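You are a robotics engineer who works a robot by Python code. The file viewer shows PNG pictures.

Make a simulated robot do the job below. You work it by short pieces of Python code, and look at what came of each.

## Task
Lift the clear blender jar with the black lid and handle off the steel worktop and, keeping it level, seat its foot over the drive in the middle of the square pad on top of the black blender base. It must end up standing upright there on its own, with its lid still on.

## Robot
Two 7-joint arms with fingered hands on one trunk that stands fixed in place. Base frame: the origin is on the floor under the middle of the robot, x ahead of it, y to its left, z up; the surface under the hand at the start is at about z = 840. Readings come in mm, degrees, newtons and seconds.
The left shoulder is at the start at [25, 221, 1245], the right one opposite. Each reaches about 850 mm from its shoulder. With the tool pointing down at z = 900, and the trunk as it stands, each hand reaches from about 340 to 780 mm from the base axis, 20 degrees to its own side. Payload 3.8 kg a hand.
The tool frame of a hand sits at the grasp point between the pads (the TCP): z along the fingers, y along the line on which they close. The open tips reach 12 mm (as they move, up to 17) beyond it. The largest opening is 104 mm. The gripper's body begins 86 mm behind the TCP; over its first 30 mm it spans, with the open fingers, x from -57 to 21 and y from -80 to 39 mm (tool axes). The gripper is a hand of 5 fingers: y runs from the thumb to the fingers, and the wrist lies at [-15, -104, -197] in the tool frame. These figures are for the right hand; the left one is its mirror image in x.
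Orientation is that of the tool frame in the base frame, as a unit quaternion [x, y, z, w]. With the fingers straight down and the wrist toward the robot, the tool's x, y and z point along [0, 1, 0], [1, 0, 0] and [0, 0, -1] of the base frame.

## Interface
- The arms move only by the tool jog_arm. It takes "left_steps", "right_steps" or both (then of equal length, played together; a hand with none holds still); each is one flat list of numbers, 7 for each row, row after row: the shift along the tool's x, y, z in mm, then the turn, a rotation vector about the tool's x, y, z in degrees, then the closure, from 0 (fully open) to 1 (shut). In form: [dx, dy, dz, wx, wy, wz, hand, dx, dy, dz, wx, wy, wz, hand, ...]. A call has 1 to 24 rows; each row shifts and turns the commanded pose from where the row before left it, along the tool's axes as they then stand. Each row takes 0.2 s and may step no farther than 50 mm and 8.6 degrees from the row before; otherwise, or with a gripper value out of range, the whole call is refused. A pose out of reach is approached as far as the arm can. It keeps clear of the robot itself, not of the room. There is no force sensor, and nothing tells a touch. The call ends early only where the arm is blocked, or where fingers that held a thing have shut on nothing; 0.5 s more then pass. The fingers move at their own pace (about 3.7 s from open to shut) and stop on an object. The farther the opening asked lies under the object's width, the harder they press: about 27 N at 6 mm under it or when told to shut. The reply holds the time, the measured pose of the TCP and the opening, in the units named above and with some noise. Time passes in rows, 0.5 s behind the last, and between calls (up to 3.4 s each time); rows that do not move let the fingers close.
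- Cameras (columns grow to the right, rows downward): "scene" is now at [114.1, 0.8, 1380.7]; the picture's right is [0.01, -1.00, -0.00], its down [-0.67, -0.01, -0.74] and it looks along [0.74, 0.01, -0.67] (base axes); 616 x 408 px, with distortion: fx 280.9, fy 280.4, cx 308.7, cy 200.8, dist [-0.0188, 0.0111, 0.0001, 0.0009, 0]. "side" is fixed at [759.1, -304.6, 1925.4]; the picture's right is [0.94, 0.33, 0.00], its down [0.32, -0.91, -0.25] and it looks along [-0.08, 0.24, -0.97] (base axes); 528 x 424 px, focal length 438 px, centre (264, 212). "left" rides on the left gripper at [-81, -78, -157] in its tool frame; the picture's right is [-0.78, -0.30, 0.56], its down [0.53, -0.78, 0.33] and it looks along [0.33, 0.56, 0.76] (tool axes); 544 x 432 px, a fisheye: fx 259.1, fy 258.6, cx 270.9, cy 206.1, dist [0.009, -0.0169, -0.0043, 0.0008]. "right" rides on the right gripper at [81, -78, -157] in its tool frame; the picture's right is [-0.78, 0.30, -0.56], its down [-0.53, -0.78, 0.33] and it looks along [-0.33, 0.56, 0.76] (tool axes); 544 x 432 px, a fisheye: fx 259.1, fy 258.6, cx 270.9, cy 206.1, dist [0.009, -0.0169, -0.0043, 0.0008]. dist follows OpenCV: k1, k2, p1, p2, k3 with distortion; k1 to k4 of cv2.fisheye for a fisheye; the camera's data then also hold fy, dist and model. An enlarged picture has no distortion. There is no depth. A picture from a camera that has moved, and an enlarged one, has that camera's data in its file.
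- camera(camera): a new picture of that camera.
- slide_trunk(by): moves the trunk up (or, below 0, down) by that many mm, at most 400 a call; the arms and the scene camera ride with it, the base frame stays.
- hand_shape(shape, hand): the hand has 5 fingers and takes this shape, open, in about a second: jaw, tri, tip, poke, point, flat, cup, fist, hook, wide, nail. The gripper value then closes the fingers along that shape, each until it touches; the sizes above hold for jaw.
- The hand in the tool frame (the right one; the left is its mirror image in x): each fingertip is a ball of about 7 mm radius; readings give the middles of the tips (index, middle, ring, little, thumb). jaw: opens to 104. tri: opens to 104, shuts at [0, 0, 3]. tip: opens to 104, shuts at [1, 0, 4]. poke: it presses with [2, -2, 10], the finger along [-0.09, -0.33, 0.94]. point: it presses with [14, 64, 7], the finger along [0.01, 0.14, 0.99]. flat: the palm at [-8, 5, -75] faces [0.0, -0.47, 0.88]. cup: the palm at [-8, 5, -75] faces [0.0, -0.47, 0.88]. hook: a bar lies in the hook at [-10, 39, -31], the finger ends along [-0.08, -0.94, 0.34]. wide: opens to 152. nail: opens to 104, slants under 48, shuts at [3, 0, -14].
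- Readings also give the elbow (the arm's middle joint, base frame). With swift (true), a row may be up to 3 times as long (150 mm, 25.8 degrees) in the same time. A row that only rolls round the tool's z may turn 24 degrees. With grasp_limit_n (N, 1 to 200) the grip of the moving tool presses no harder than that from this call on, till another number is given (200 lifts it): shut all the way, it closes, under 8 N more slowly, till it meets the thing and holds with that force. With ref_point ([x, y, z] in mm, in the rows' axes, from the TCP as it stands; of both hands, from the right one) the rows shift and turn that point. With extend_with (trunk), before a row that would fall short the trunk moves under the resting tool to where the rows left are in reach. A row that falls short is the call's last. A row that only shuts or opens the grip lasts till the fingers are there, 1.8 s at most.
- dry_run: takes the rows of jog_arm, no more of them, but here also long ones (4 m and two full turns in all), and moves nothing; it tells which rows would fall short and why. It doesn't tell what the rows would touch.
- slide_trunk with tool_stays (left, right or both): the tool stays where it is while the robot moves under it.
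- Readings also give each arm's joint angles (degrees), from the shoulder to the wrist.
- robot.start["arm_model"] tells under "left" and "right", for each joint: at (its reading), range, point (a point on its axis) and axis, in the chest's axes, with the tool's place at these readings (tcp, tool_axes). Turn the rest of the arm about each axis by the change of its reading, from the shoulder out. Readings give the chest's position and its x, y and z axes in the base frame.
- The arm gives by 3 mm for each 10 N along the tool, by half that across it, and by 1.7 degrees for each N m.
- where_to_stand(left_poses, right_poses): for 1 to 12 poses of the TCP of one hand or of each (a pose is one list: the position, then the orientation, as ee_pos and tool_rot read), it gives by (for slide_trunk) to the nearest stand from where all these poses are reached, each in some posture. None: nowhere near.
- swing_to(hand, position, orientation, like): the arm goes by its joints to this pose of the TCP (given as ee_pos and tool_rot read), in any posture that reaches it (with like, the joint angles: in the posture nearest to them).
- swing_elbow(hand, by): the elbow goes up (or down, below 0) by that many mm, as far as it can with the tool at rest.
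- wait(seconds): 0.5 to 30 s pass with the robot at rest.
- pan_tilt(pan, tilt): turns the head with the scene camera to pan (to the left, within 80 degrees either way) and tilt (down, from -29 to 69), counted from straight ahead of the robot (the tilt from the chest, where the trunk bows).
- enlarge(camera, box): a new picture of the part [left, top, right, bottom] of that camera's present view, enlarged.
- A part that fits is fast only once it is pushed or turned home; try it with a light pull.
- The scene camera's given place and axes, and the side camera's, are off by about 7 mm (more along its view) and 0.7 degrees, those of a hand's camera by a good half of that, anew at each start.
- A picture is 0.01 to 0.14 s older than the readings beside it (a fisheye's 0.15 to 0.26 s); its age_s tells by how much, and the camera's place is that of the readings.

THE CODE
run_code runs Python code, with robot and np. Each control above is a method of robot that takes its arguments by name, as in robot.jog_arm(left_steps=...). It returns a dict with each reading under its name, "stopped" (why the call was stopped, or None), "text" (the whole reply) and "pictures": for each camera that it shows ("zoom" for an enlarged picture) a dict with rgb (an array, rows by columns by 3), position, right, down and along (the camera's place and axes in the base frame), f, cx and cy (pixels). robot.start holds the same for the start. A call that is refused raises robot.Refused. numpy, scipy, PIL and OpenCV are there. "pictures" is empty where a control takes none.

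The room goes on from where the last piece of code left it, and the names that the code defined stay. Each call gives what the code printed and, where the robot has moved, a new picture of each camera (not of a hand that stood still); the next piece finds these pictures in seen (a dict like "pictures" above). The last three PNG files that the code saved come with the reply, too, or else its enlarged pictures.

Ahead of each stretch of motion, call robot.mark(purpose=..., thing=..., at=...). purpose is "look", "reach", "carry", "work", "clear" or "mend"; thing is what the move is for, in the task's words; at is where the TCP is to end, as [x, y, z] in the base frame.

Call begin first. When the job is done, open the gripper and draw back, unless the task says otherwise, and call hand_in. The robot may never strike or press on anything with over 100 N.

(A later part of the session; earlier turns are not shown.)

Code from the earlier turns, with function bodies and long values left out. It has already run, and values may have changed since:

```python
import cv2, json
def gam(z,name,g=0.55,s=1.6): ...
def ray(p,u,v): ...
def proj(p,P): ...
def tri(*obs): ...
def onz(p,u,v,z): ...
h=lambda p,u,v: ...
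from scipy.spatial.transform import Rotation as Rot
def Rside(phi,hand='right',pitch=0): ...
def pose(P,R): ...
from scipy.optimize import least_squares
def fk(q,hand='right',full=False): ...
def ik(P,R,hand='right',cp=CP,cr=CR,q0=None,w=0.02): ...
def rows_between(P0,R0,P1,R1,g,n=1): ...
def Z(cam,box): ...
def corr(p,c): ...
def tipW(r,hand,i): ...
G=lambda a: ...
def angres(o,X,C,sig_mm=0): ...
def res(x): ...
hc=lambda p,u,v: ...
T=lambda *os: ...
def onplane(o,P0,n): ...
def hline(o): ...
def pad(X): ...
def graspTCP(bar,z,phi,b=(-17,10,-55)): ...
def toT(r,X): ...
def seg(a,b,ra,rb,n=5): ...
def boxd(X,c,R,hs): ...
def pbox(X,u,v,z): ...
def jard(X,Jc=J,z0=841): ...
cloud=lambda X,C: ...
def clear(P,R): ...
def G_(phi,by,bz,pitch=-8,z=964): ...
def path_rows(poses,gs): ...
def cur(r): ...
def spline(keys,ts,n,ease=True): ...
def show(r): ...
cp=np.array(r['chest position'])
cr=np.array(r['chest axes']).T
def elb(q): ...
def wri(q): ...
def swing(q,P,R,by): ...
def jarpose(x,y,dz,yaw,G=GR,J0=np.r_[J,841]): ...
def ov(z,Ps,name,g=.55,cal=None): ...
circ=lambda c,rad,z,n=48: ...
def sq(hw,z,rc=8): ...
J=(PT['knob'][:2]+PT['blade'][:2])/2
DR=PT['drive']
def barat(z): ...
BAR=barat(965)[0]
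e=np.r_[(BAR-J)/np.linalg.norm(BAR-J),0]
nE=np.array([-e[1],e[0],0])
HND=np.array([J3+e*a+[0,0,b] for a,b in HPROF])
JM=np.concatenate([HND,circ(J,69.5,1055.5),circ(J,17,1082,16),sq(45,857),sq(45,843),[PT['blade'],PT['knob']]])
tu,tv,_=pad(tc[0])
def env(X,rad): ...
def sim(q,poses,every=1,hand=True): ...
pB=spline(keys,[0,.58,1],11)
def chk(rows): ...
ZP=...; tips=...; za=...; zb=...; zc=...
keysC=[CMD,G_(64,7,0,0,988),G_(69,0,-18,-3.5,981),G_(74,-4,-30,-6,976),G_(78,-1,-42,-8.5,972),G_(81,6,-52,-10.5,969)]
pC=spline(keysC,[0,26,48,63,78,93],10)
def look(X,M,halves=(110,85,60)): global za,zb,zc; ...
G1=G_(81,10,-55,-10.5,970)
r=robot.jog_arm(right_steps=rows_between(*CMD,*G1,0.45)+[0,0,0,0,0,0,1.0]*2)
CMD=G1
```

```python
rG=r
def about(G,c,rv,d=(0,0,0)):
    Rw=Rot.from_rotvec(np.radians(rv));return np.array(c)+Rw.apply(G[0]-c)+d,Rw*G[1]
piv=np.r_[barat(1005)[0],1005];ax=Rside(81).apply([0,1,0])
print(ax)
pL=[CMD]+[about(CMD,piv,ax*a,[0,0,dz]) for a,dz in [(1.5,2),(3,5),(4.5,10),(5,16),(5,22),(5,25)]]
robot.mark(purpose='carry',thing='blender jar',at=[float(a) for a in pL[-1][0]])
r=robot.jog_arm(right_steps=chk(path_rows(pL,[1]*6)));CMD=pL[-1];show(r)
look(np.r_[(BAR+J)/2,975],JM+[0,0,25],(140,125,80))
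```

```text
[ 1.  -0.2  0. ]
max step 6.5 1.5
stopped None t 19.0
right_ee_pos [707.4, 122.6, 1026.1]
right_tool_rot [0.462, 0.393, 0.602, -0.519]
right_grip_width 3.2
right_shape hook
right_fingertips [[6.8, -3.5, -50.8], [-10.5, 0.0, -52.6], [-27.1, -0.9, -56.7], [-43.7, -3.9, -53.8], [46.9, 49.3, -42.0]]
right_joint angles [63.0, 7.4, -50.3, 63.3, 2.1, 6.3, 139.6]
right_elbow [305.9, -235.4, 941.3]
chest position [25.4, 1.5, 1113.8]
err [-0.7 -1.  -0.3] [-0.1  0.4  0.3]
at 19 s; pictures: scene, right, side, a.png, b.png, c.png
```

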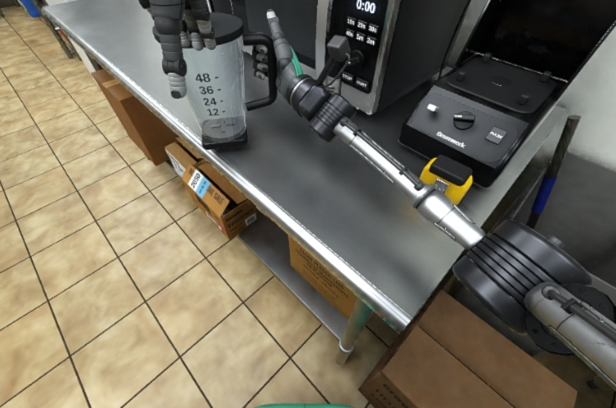

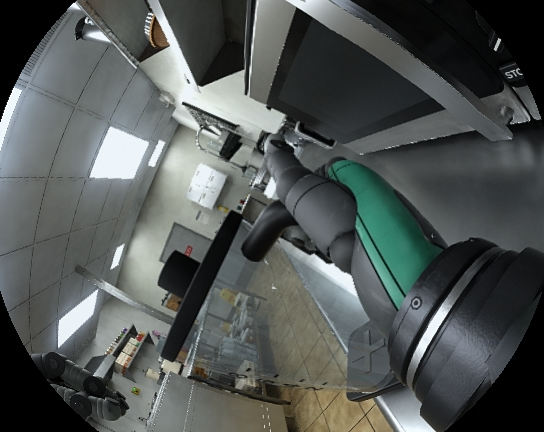

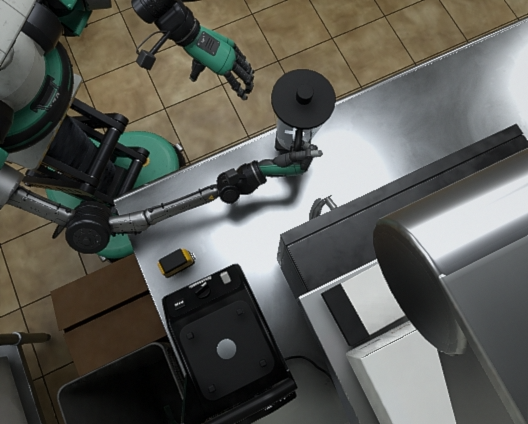

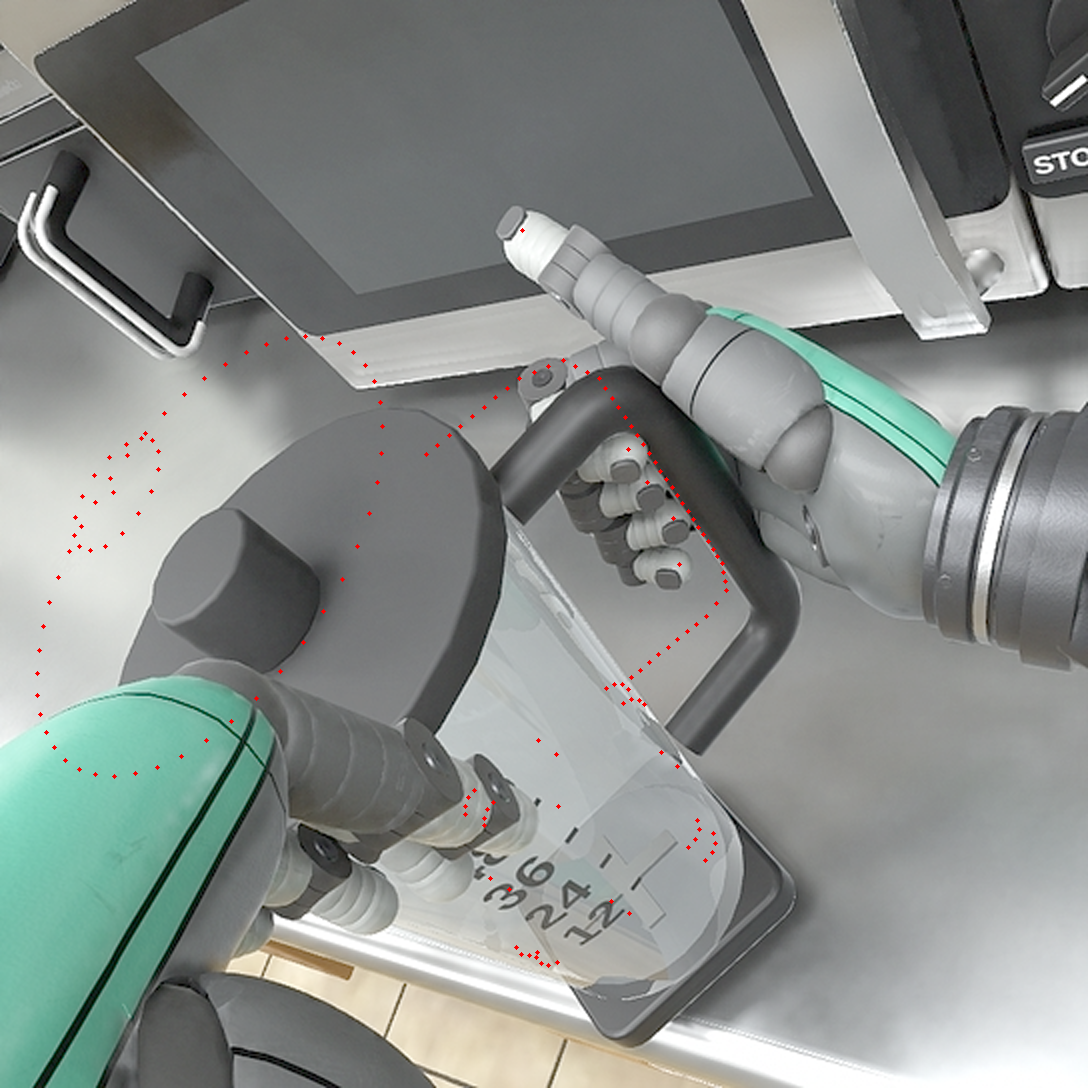

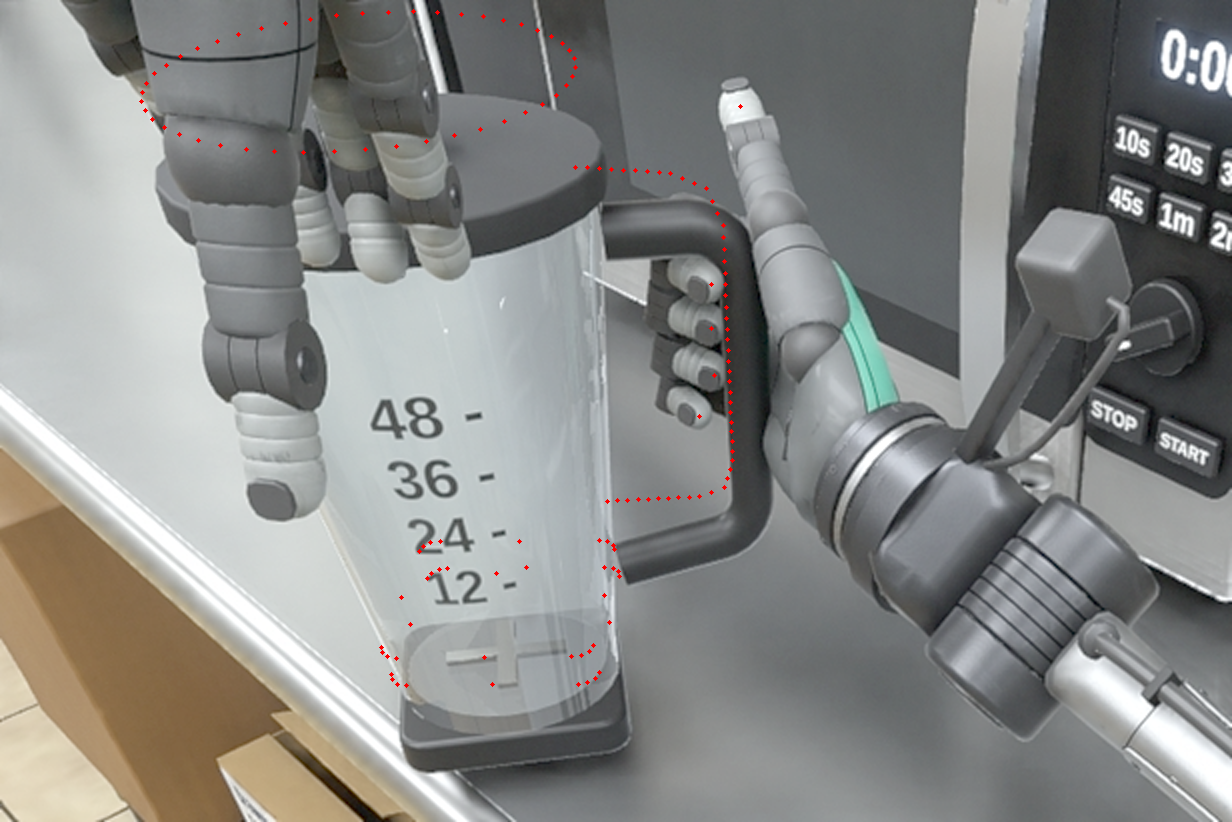

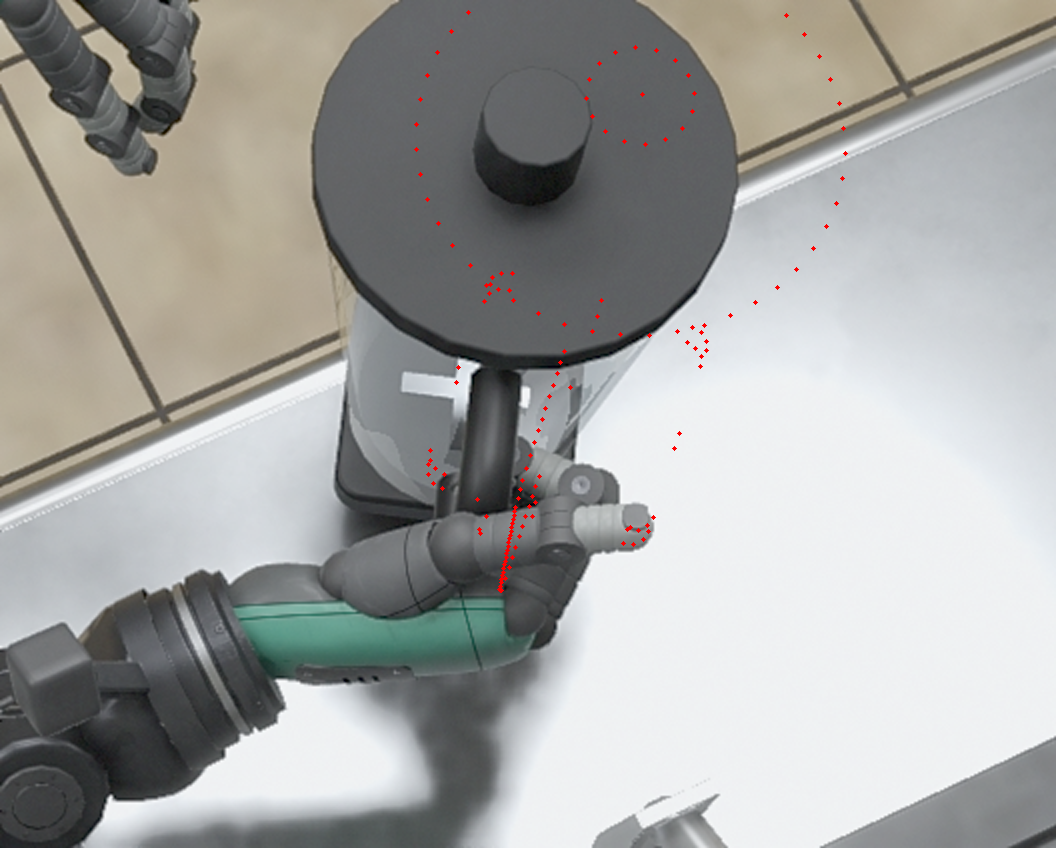

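```python
ZT=843.
JO=np.r_[J,ZT];JR=Rot.from_matrix(np.stack([e,nE,[0,0,1]],1))
loc=lambda X:JR.inv().apply(np.array(X)-JO)
JML=loc(JM);HL=loc(HND)
KP=dict(knob=loc(np.r_[J,1082.3]),blade=loc(np.r_[J,868.6]),top=np.array([65.5,0,1028-ZT]),bot=np.array([50.5,0,902.5-ZT]),FRb=np.array([42.7,-42.7,0]),FLb=np.array([-42.7,-42.7,0]),BRb=np.array([42.7,42.7,0]),BLb=np.array([-42.7,42.7,0]))
def fitjar(obs,x0):
    def f(x):
        R=Rot.from_rotvec(x[3:]);o=[]
        for k,z,u,v,w in obs:
            X=x[:3]+R.apply(KP[k]);oo,d=ray(*hc(z,u,v));o.append(w*np.cross(d,X-oo))
        return np.concatenate(o)
    s=least_squares(f,np.r_[x0[0],x0[1].as_rotvec()]);P,R=s.x[:3],Rot.from_rotvec(s.x[3:])
    up=R.apply([0,0,1]);print('foot',P,'tilt xy deg',np.degrees(up[:2]),'handle az',np.degrees(np.arctan2(*R.apply([1,0,0])[1::-1])).round(1),'res',np.linalg.norm(s.fun.reshape(-1,3),axis=1))
    print('corner z',[round((P+R.apply(KP[k]))[2],1) for k in('FRb','FLb','BRb','BLb')]);return P,R
JP=fitjar([('knob',zc,537,116,1),('knob',za,201,566,.7),('blade',zb,508,654,1),('blade',za,639,878,.7),('blade',zc,466,389,1),('bot',zb,620,562,1),('bot',za,685,738,.7),('top',zb,604,232,1),('top',zc,495,378,.7),('FRb',zb,628,745,.7),('FRb',za,795,905,.5),('FLb',zb,408,768,.7),('FLb',za,632,1045,.5)],(JO,JR))
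print(toT(r,JP[0]+JP[1].apply(HL[::4])))
print('table edge u',tu,'foot u',pad(JP[0]))
M=JP[0]+JP[1].apply(JML)
zd=ZP('scene',JP[0]+JP[1].apply([100,0,130]),55);ze=ZP('scene',JP[0],45);zf=ZP('right',JP[0]+JP[1].apply([70,0,160]),100)
ov(zd,np.r_[M,tips(r)],'a.png');ov(ze,M,'b.png',g=.8);ov(zf,np.r_[M,tips(r)],'c.png')
```

```text
foot [666.6 172.  856.1] tilt xy deg [ 2.8 -0.2] handle az -78.6 res [0.7 1.5 1.7 3.3 1.9 2.2 2.3 0.5 0.8 1.2 1.4 2.7 0.3]
corner z [np.float64(857.6), np.float64(858.7), np.float64(853.6), np.float64(854.7)]
[[  18.   -16.5  -13.5]
 [  21.   -10.9  -28.7]
 [  23.9   -5.3  -44. ]
 [  18.5   -1.   -58.6]
 [   3.6   -0.9  -65.1]
 [ -12.3   -1.9  -68.5]
 [ -28.1   -3.   -71.9]
 [ -43.9   -4.   -75.3]
 [ -59.7   -5.1  -78.7]
 [ -75.6   -6.1  -82. ]
 [ -91.5  -10.2  -76.5]
 [ -98.3  -16.7  -60.5]
 [-103.2  -22.6  -45.1]]
table edge u -455.59497945433253 foot u [-409.7 -367.9  856.1]
at 19 s; pictures: a.png, b.png, c.png
```

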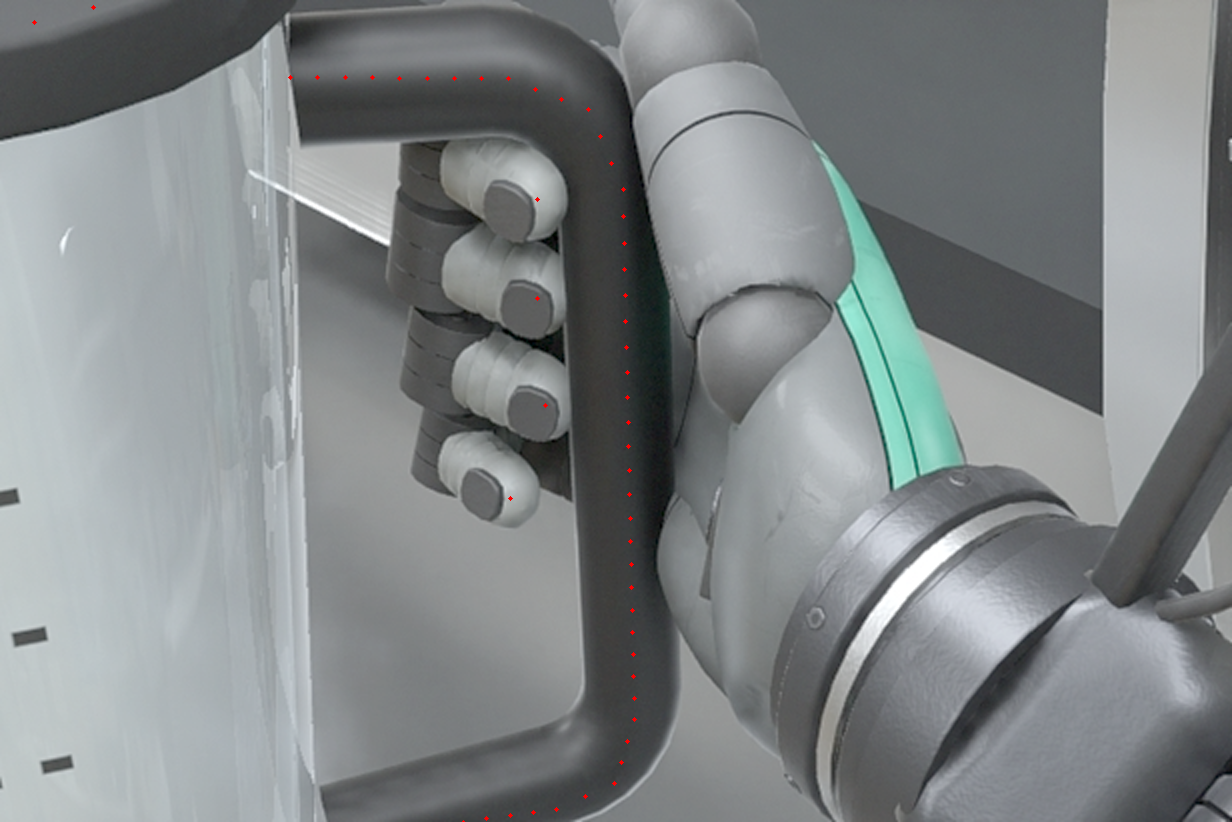

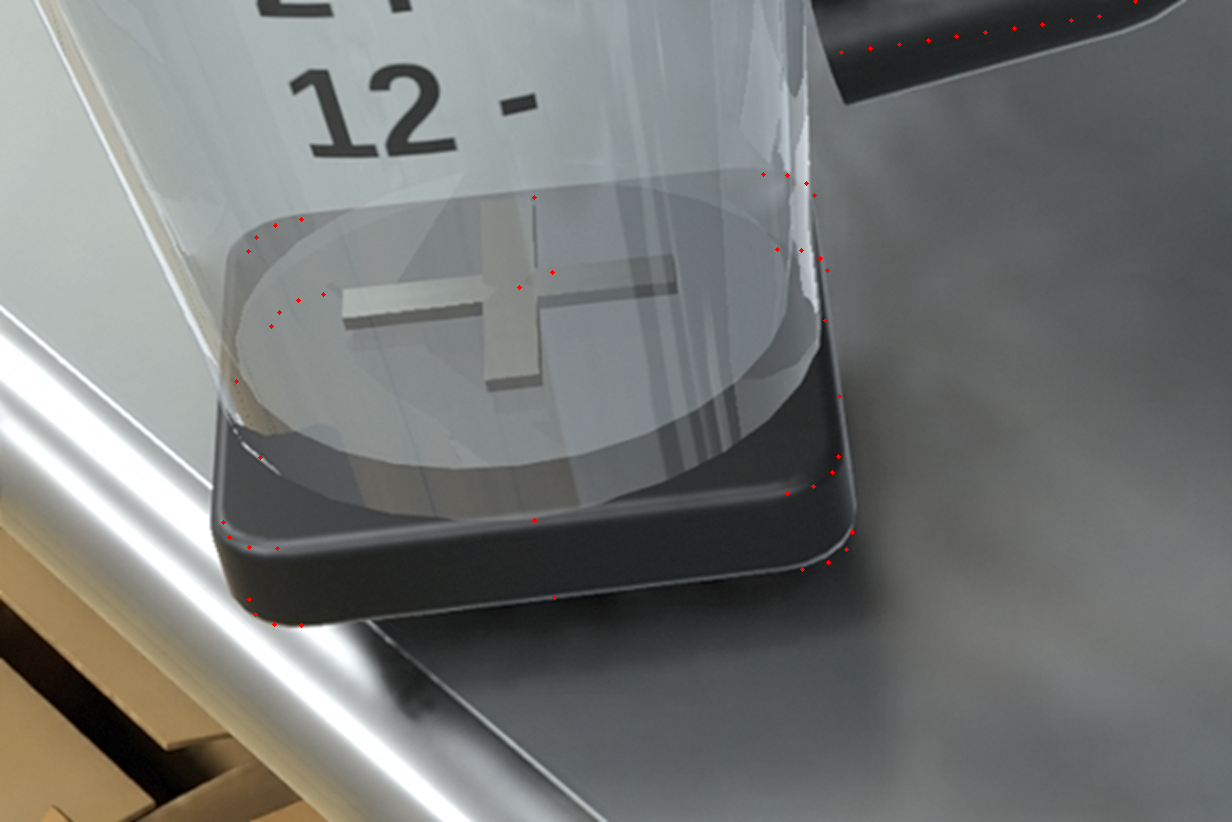

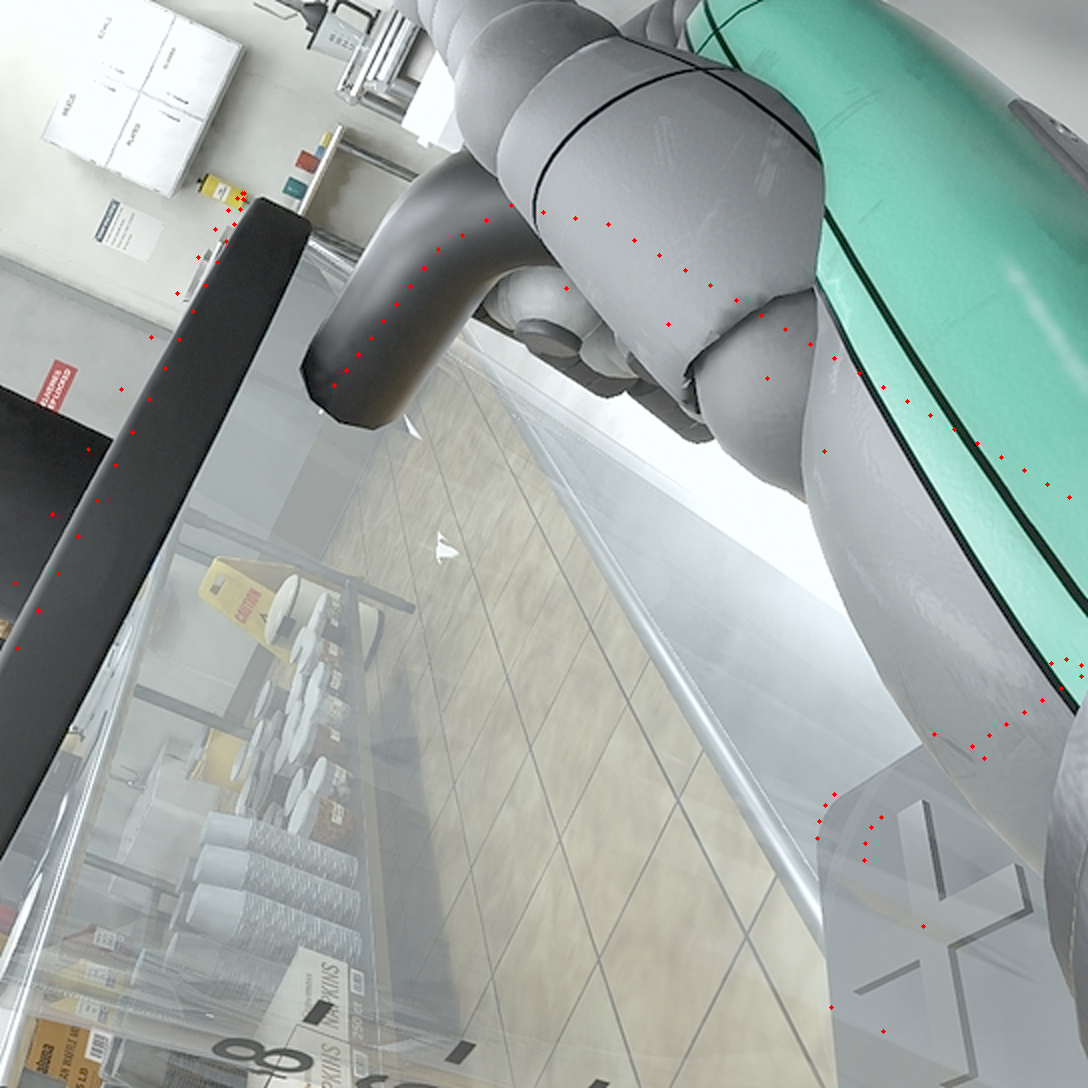

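```python
rr=robot.camera(camera='right');print(rr['text'][:900])
zb_old,zc_old=zb,zc
zb2=ZP('scene',np.r_[(BAR+J)/2,975],125);zc2=ZP('side',np.r_[(BAR+J)/2,975],80)
def shift(a,b,u,v,s=22):
    A=cv2.cvtColor(a['rgb'],cv2.COLOR_RGB2GRAY);B=cv2.cvtColor(b['rgb'],cv2.COLOR_RGB2GRAY)
    p,st_,er=cv2.calcOpticalFlowPyrLK(A,B,np.array([[[u/2,v/2]]],np.float32),None,winSize=(2*s+1,2*s+1));return (p[0,0]*2-[u,v]).round(1)
print(zb_old['cx'],zb2['cx'],shift(zb_old,zb2,508,654),shift(zb_old,zb2,620,740),shift(zb_old,zb2,620,562),shift(zc_old,zc2,537,116))
def setgrip(JP):
    global GP,GRr
    GP=JP[1].inv().apply(CMD[0]-JP[0]);GRr=JP[1].inv()*CMD[1]
def hand_for(JPose): return JPose[0]+JPose[1].apply(GP),JPose[1]*GRr
def jp(x,y,z,az,tilt=(0,0)): return np.array([x,y,z],float),Rot.from_rotvec(np.radians([-tilt[1],tilt[0],0]))*Rot.from_euler('z',az,degrees=True)
setgrip(JP)
JS=np.concatenate([JML,loc(circ(J,70,1042)),loc(circ(J,58,960))])
def simj(q,jps,every=1):
    for i,jq in enumerate(jps):
        P,R=hand_for(jq);q,er=ik(P,R,cp=cp,cr=cr,q0=q);E=elb(q);W=wri(q);d=env(np.linspace(E,W,12),np.r_[65,50,np.full(8,32),42,45])
        dj=env(jq[0]+jq[1].apply(JS),0);c=clear(P,R)
        if i%every==0 or i==len(jps)-1: print(jq[0].round(0),q.round(0),round(er,1),'arm',[int(d[k].min()) for k in('table','tape','base')],'hand',[c[k] for k in dj],'jar',[int(v.min()) for v in dj.values()])
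    return q
cp=np.array(r['chest position']);cr=np.array(r['chest axes']).T
jA=spline([JP,jp(672,120,861,-82,(2,0)),jp(650,40,866,-90,(1,0))],[0,50,133],12)
print(list(env(JS,0)));q=simj(np.array(r['right_joint angles']),jA)
```

```text
taken
463.1 463.1 [-0.  0.] [-0.  0.] [-0.  0.] [ 0. -0.]
['mwh', 'mw', 'base', 'tape', 'table', 'left']
[667. 172. 856.] [ 63.   7. -50.  63.   2.   7. 139.] 0.0 arm [45, 70, 108] hand [78, 112, 99, 113, 61, 116] jar [120, 162, 248, 312, 10, 37]
[667. 168. 857.] [ 63.   8. -50.  63.   2.   7. 139.] 0.0 arm [46, 67, 105] hand [75, 108, 96, 110, 62, 118] jar [117, 159, 244, 309, 11, 37]
[669. 158. 858.] [ 62.   9. -49.  65.   2.   6. 139.] 0.0 arm [48, 61, 98] hand [66, 101, 88, 103, 63, 124] jar [110, 152, 235, 301, 12, 37]
[671. 144. 859.] [ 62.  11. -49.  67.   2.   6. 140.] 0.0 arm [51, 54, 88] hand [53, 90, 79, 92, 64, 132] jar [101, 142, 221, 289, 13, 38]
[672. 130. 860.] [ 61.  13. -48.  69.   2.   5. 139.] 0.0 arm [54, 48, 80] hand [41, 81, 70, 81, 65, 140] jar [94, 133, 207, 278, 15, 39]
[672. 117. 861.] [ 59.  15. -47.  72.   2.   4. 139.] 0.0 arm [57, 43, 73] hand [30, 71, 64, 70, 66, 148] jar [89, 125, 193, 266, 16, 39]
[671. 104. 862.] [ 58.  16. -46.  75.   2.   3. 139.] 0.0 arm [60, 37, 69] hand [21, 63, 59, 59, 67, 156] jar [88, 118, 179, 253, 17, 38]
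[669.  90. 863.] [ 56.  18. -44.  78.   2.   2. 139.] 0.0 arm [61, 35, 66] hand [14, 56, 57, 48, 68, 164] jar [90, 112, 165, 241, 18, 38]
[666.  77. 864.] [ 54.  20. -42.  81.   1.   0. 138.] 0.0 arm [59, 32, 65] hand [14, 50, 55, 38, 69, 172] jar [84, 107, 151, 227, 19, 38]
[661.  65. 865.] [ 51.  21. -40.  84.   1.  -1. 138.] 0.0 arm [56, 25, 64] hand [22, 45, 54, 29, 69, 180] jar [79, 103, 137, 213, 20, 39]
[656.  52. 865.] [ 49.  22. -38.  88.  -0.  -3. 137.] 0.0 arm [56, 22, 65] hand [32, 41, 55, 21, 70, 188] jar [75, 101, 123, 198, 21, 40]
[652.  43. 866.] [ 47.  23. -37.  90.  -1.  -4. 137.] 0.0 arm [55, 21, 66] hand [39, 38, 55, 17, 70, 193] jar [74, 99, 114, 188, 22, 41]
[650.  40. 866.] [ 46.  24. -36.  91.  -1.  -4. 137.] 0.0 arm [54, 21, 67] hand [43, 37, 55, 15, 70, 196] jar [73, 99, 111, 184, 22, 42]
at 19 s; pictures: 127_zoom.png, 129_zoom.png
```

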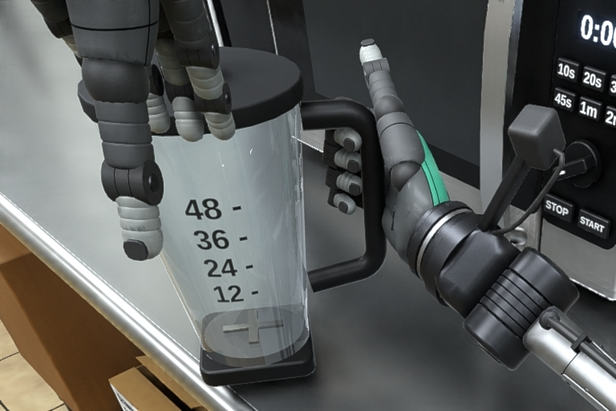

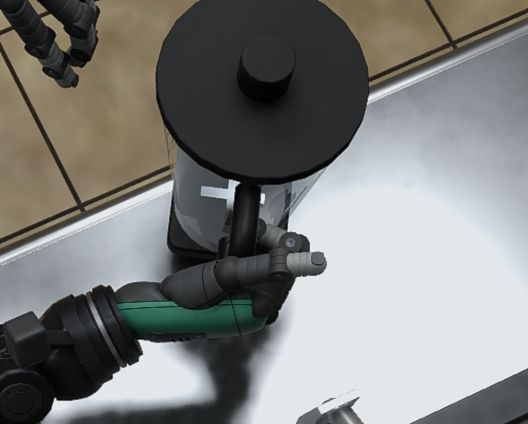

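```python
def gripshot():
    z=Z('right',[150,190,400,430]);z['cam']='right';return z
g0=gripshot()
jA=spline([JP,jp(665,128,861,-86,(2,0)),jp(652,75,868,-95,(1,0))],[0,45,100],10)
q=simj(np.array(r['right_joint angles']),jA)
robot.mark(purpose='carry',thing='blender jar',at=[float(a) for a in hand_for(jp(*DR,-135))[0]])
hp=[hand_for(j) for j in jA]
r=robot.jog_arm(right_steps=chk(path_rows(hp,[1]*10)));CMD=hp[-1];show(r)
g1=gripshot()
def cmpimg(a,b,name):
    A=cv2.cvtColor(a['rgb'],cv2.COLOR_RGB2GRAY);B=cv2.cvtColor(b['rgb'],cv2.COLOR_RGB2GRAY)
    gam({'rgb':np.stack([A,B,B],2)},name,s=2)
cmpimg(g0,g1,'a.png')
M=jA[-1][0]+jA[-1][1].apply(JML);c=jA[-1][0]+jA[-1][1].apply([40,0,110])
zb=ZP('scene',c,125);zc=ZP('side',c,80);ov(zb,np.r_[M,tips(r)],'b.png');ov(zc,np.r_[M,tips(r)],'c.png')
```

```text
[667. 172. 856.] [ 63.   7. -50.  63.   2.   7. 139.] 0.0 arm [45, 70, 108] hand [78, 112, 99, 113, 61, 116] jar [120, 162, 248, 312, 10, 37]
[667. 168. 856.] [ 62.   7. -49.  64.   2.   6. 139.] 0.0 arm [44, 68, 107] hand [75, 109, 98, 111, 62, 117] jar [118, 160, 244, 308, 10, 37]
[666. 160. 857.] [ 60.   8. -47.  67.   1.   4. 138.] 0.0 arm [42, 66, 105] hand [68, 104, 95, 104, 63, 119] jar [115, 156, 235, 299, 12, 35]
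[666. 148. 859.] [ 58.  10. -45.  71.  -0.   2. 137.] 0.0 arm [41, 64, 102] hand [58, 97, 93, 94, 64, 123] jar [110, 151, 222, 286, 13, 34]
[665. 135. 860.] [ 55.  10. -42.  75.  -1.  -1. 135.] 0.0 arm [40, 64, 101] hand [48, 89, 92, 86, 66, 128] jar [107, 146, 209, 273, 15, 32]
[665. 123. 862.] [ 52.  11. -40.  78.  -3.  -3. 134.] 0.0 arm [40, 62, 101] hand [41, 83, 92, 77, 67, 133] jar [106, 141, 196, 260, 17, 31]
[663. 111. 863.] [ 50.  11. -37.  82.  -4.  -5. 133.] 0.0 arm [41, 63, 102] hand [35, 77, 92, 70, 68, 138] jar [108, 137, 183, 247, 18, 29]
[660.  99. 865.] [ 47.  12. -35.  86.  -6.  -7. 133.] 0.0 arm [37, 61, 105] hand [33, 72, 93, 63, 70, 144] jar [103, 134, 170, 233, 20, 26]
[656.  87. 866.] [ 44.  12. -33.  89.  -7.  -9. 132.] 0.0 arm [36, 59, 107] hand [39, 67, 94, 58, 71, 150] jar [98, 131, 157, 219, 22, 25]
[653.  78. 868.] [ 42.  12. -31.  92.  -8. -10. 131.] 0.0 arm [34, 58, 110] hand [45, 65, 94, 55, 72, 154] jar [95, 130, 149, 210, 23, 25]
[652.  75. 868.] [ 41.  12. -31.  93.  -9. -11. 131.] 0.0 arm [33, 58, 110] hand [47, 64, 94, 55, 72, 156] jar [93, 129, 146, 206, 24, 25]
max step 14.5 2.1
stopped None t 21.5
right_ee_pos [672.2, 18.6, 1039.6]
right_tool_rot [0.509, 0.334, 0.676, -0.416]
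right_grip_width 1.0
right_shape hook
right_fingertips [[7.1, -7.3, -53.0], [-10.8, -2.0, -54.1], [-27.4, -2.2, -57.0], [-44.0, -3.6, -60.3], [49.7, 47.8, -41.6]]
right_joint angles [41.3, 12.8, -31.5, 93.4, -10.8, -11.9, 133.9]
right_elbow [231.3, -270.4, 871.3]
chest position [25.4, 1.4, 1113.5]
err [-1.1 -1.3 -0.3] [-0.1  0.4 -0.2]
at 22 s; pictures: scene, right, side, a.png, b.png, c.png
```

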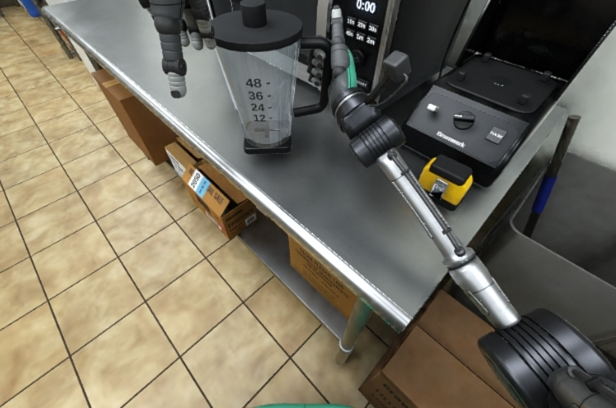

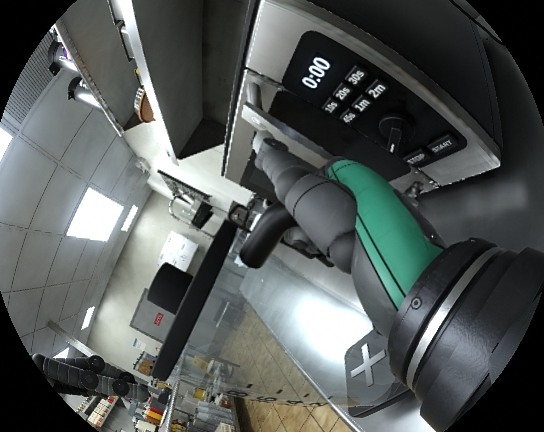

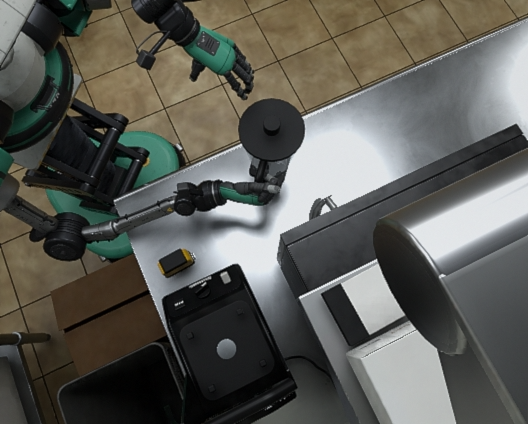

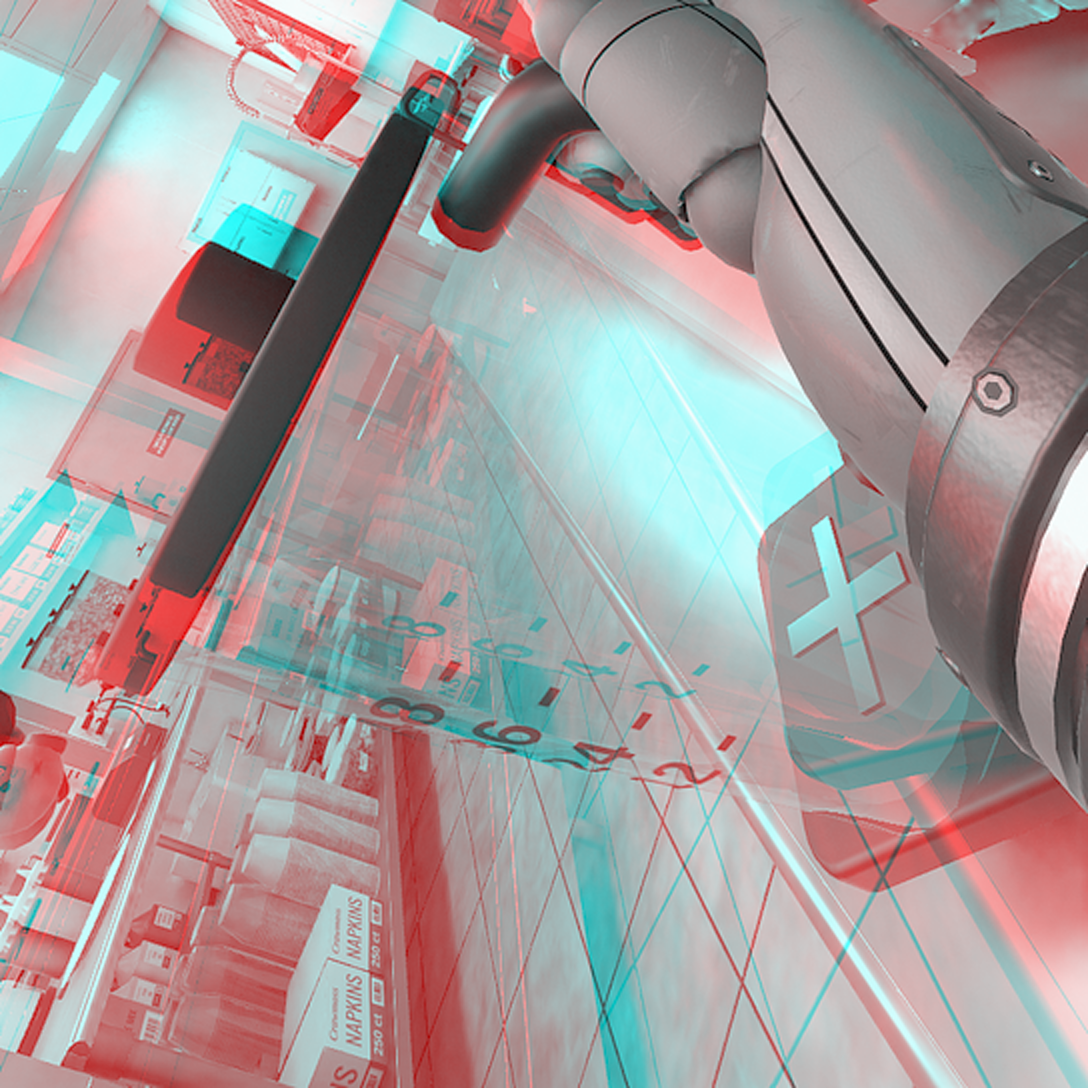

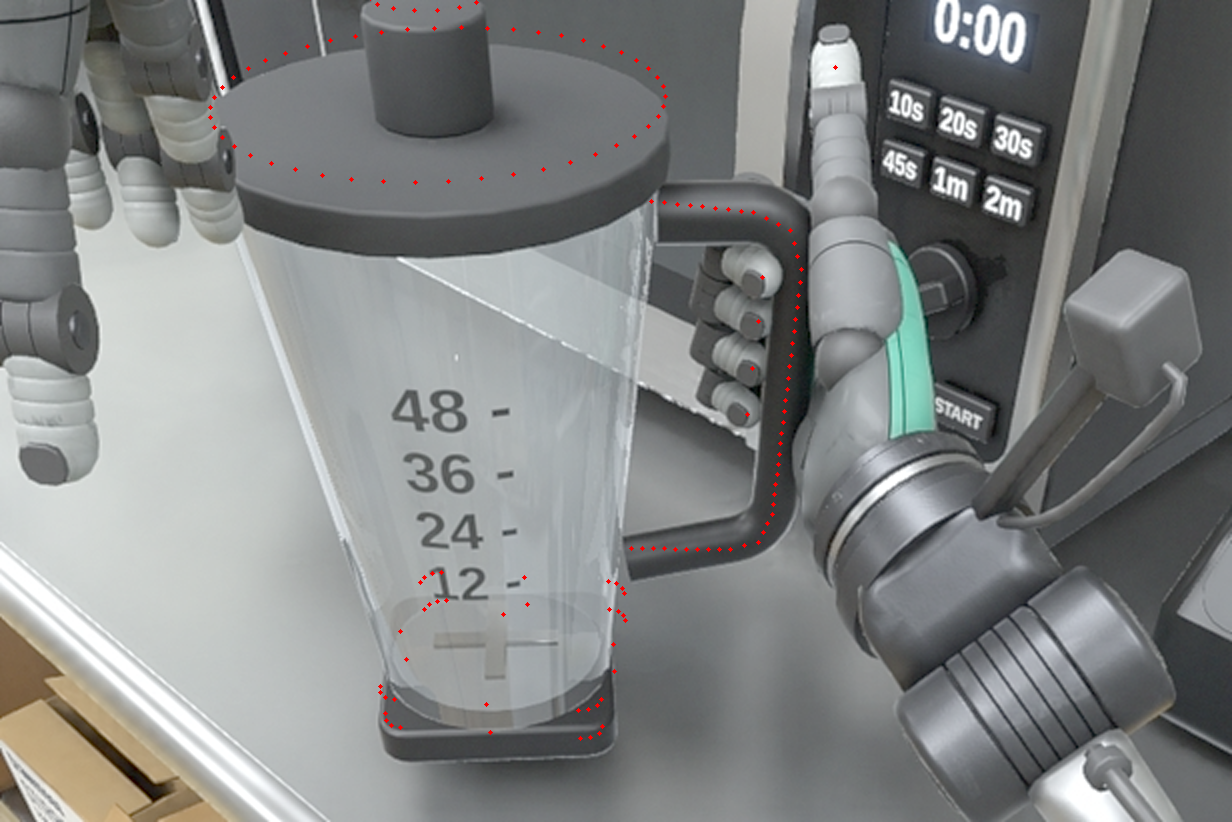

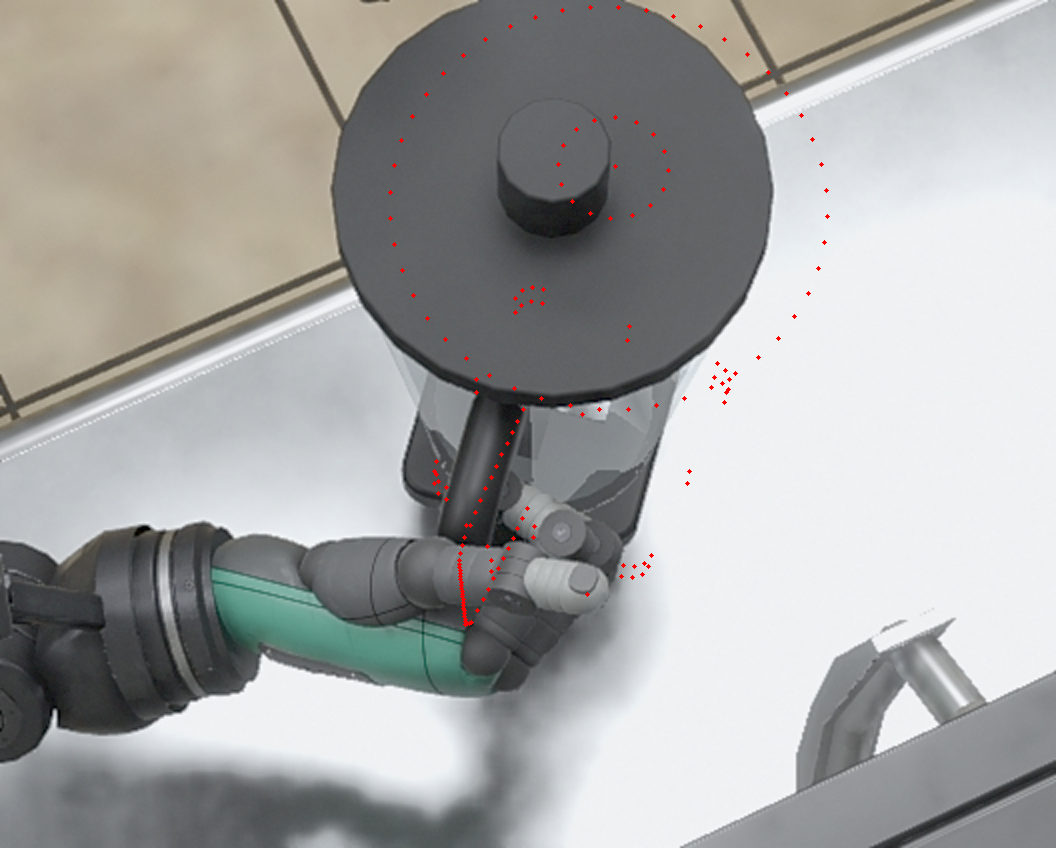

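```python
JP=fitjar([('knob',zc,554,151,1),('knob',zb,424,12,.7),('blade',zb,496,641,1),('blade',g1,848,610,1),('bot',zb,627,557,1),('top',zb,655,212,1),('top',g1,462,222,1),('FRb',zb,611,752,.7),('FLb',zb,388,757,.7),('FRb',zc,408,492,.7)],jA[-1])
print(toT(r,JP[0]+JP[1].apply(HL[::3])))
M=JP[0]+JP[1].apply(JML)
zd=ZP('scene',JP[0]+JP[1].apply([105,0,140]),50);ze=ZP('left',JP[0]+JP[1].apply([105,0,140]),50);zf=ZP('right',JP[0]+JP[1].apply([90,0,170]),50)
ov(zd,np.r_[M,tips(r)],'a.png');ov(ze,np.r_[M,tips(r)],'b.png');ov(zf,np.r_[M,tips(r)],'c.png')
```

```text
foot [635.1  75.5 868.6] tilt xy deg [ 0.7 -0.5] handle az -85.7 res [0.7 0.5 1.6 1.3 2.6 0.5 1.1 0.3 1.9 1.2]
corner z [np.float64(868.6), np.float64(869.5), np.float64(867.7), np.float64(868.5)]
[[  19.1  -22.6  -17.3]
 [  20.9  -16.5  -28. ]
 [  22.6  -10.4  -38.6]
 [  23.    -4.4  -49.5]
 [  17.8   -0.   -59.4]
 [   6.8    0.8  -64.7]
 [  -5.1   -0.1  -67.2]
 [ -17.    -1.   -69.6]
 [ -28.9   -1.9  -72.1]
 [ -40.8   -2.8  -74.5]
 [ -52.6   -3.7  -77. ]
 [ -64.5   -4.6  -79.4]
 [ -76.4   -5.5  -81.9]
 [ -88.9   -8.4  -81. ]
 [ -96.1  -16.2  -69.1]
 [ -99.2  -22.6  -58.4]
 [-102.4  -29.   -47.7]]
at 22 s; pictures: a.png, b.png, c.png
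```

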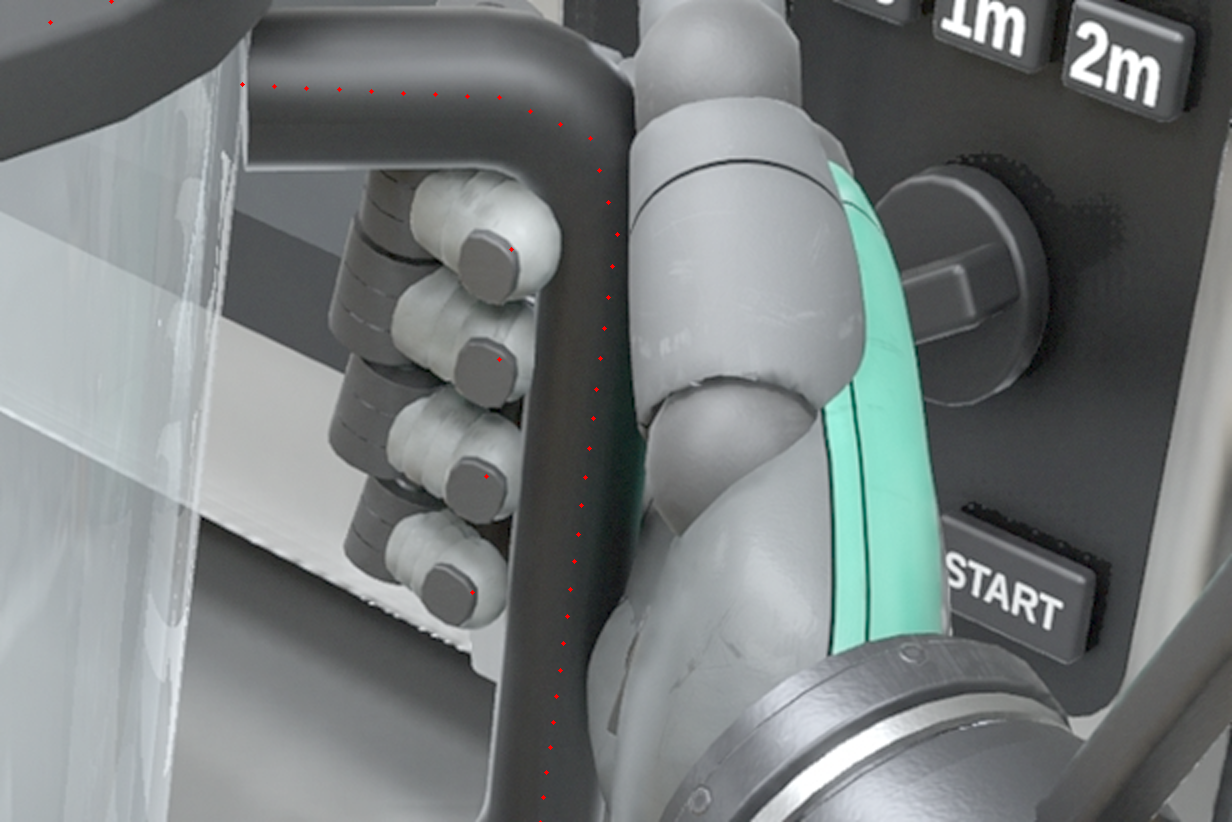

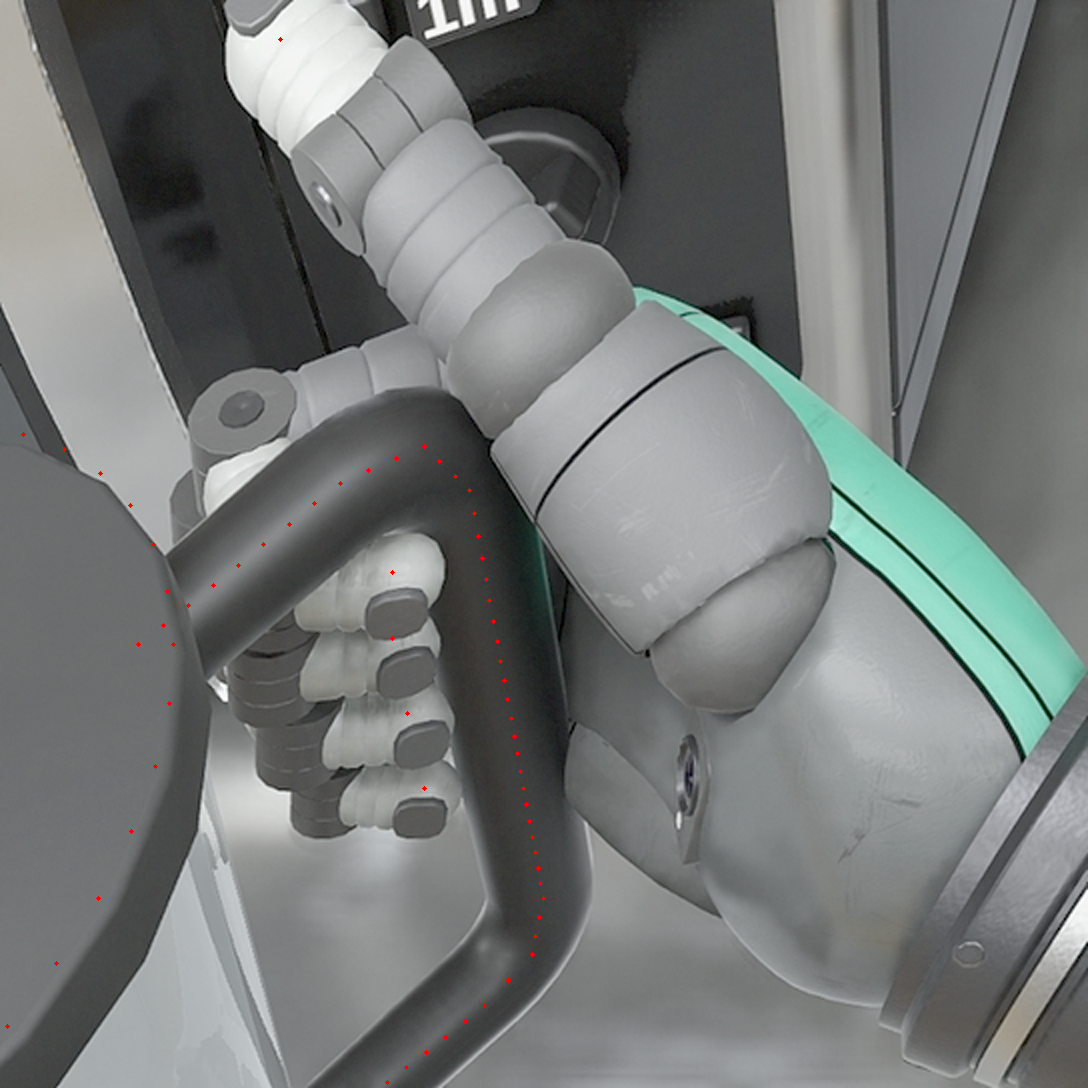

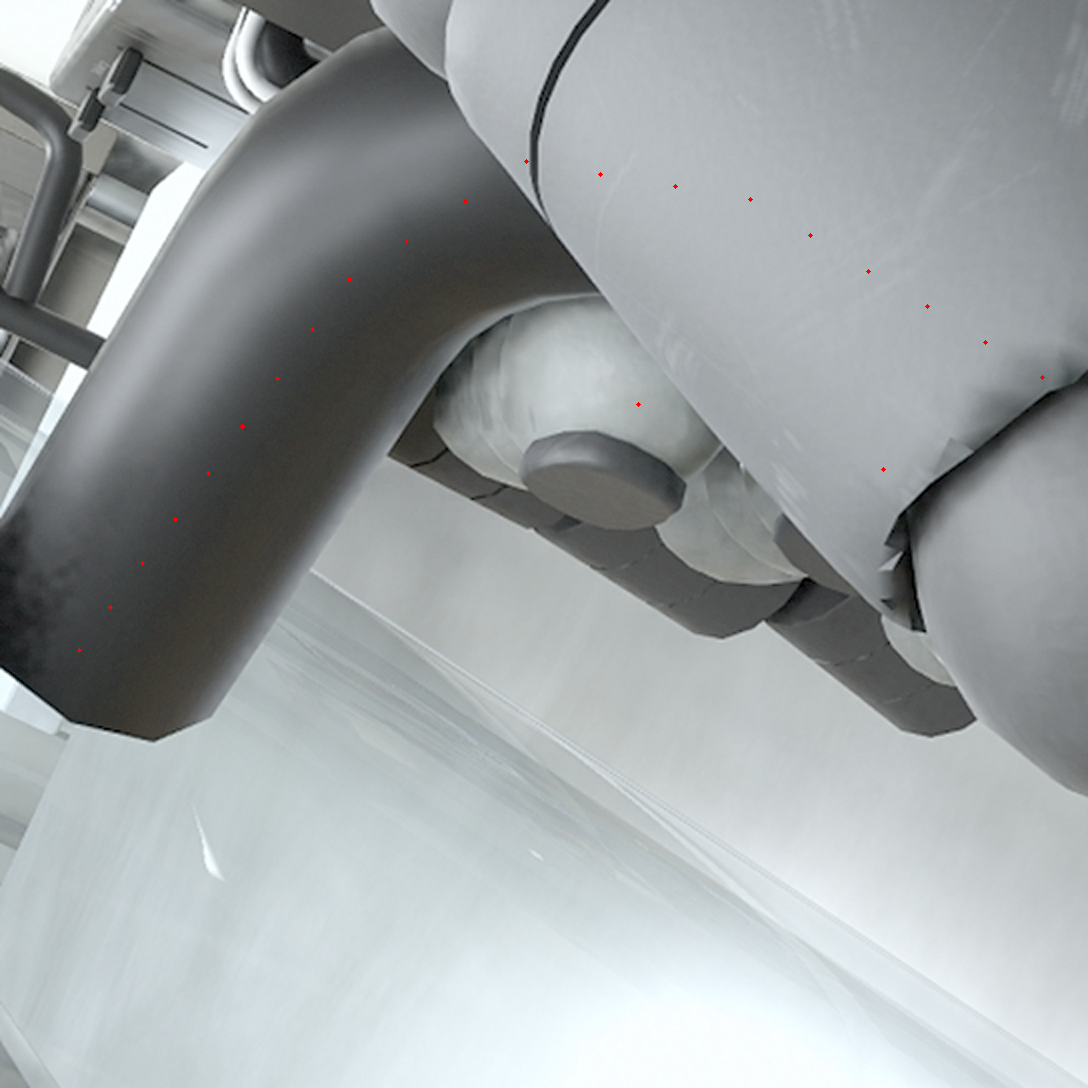

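```python
r=robot.wait(seconds=1.5);show(r)
g2=gripshot();cmpimg(g1,g2,'a.png');print(shift(g1,g2,848,610),shift(g1,g2,550,695),shift(g1,g2,462,222))
```

```text
stopped None t 23.0
right_ee_pos [672.2, 18.8, 1039.6]
right_tool_rot [0.509, 0.334, 0.676, -0.416]
right_grip_width 0.5
right_shape hook
right_fingertips [[6.7, -8.0, -53.2], [-10.0, -3.7, -53.8], [-26.9, -2.9, -58.2], [-44.1, -3.4, -60.5], [49.7, 47.8, -41.6]]
right_joint angles [41.3, 12.7, -31.4, 93.4, -10.8, -11.8, 133.9]
right_elbow [232.7, -269.6, 869.5]
chest position [25.4, 1.4, 1113.5]
err [-1.1 -1.1 -0.3] [-0.1  0.4 -0.2]
[ 4.7 11.1] [ 3.1 14.6] [-0.2  3.2]
at 23 s; pictures: scene, side, a.png
```

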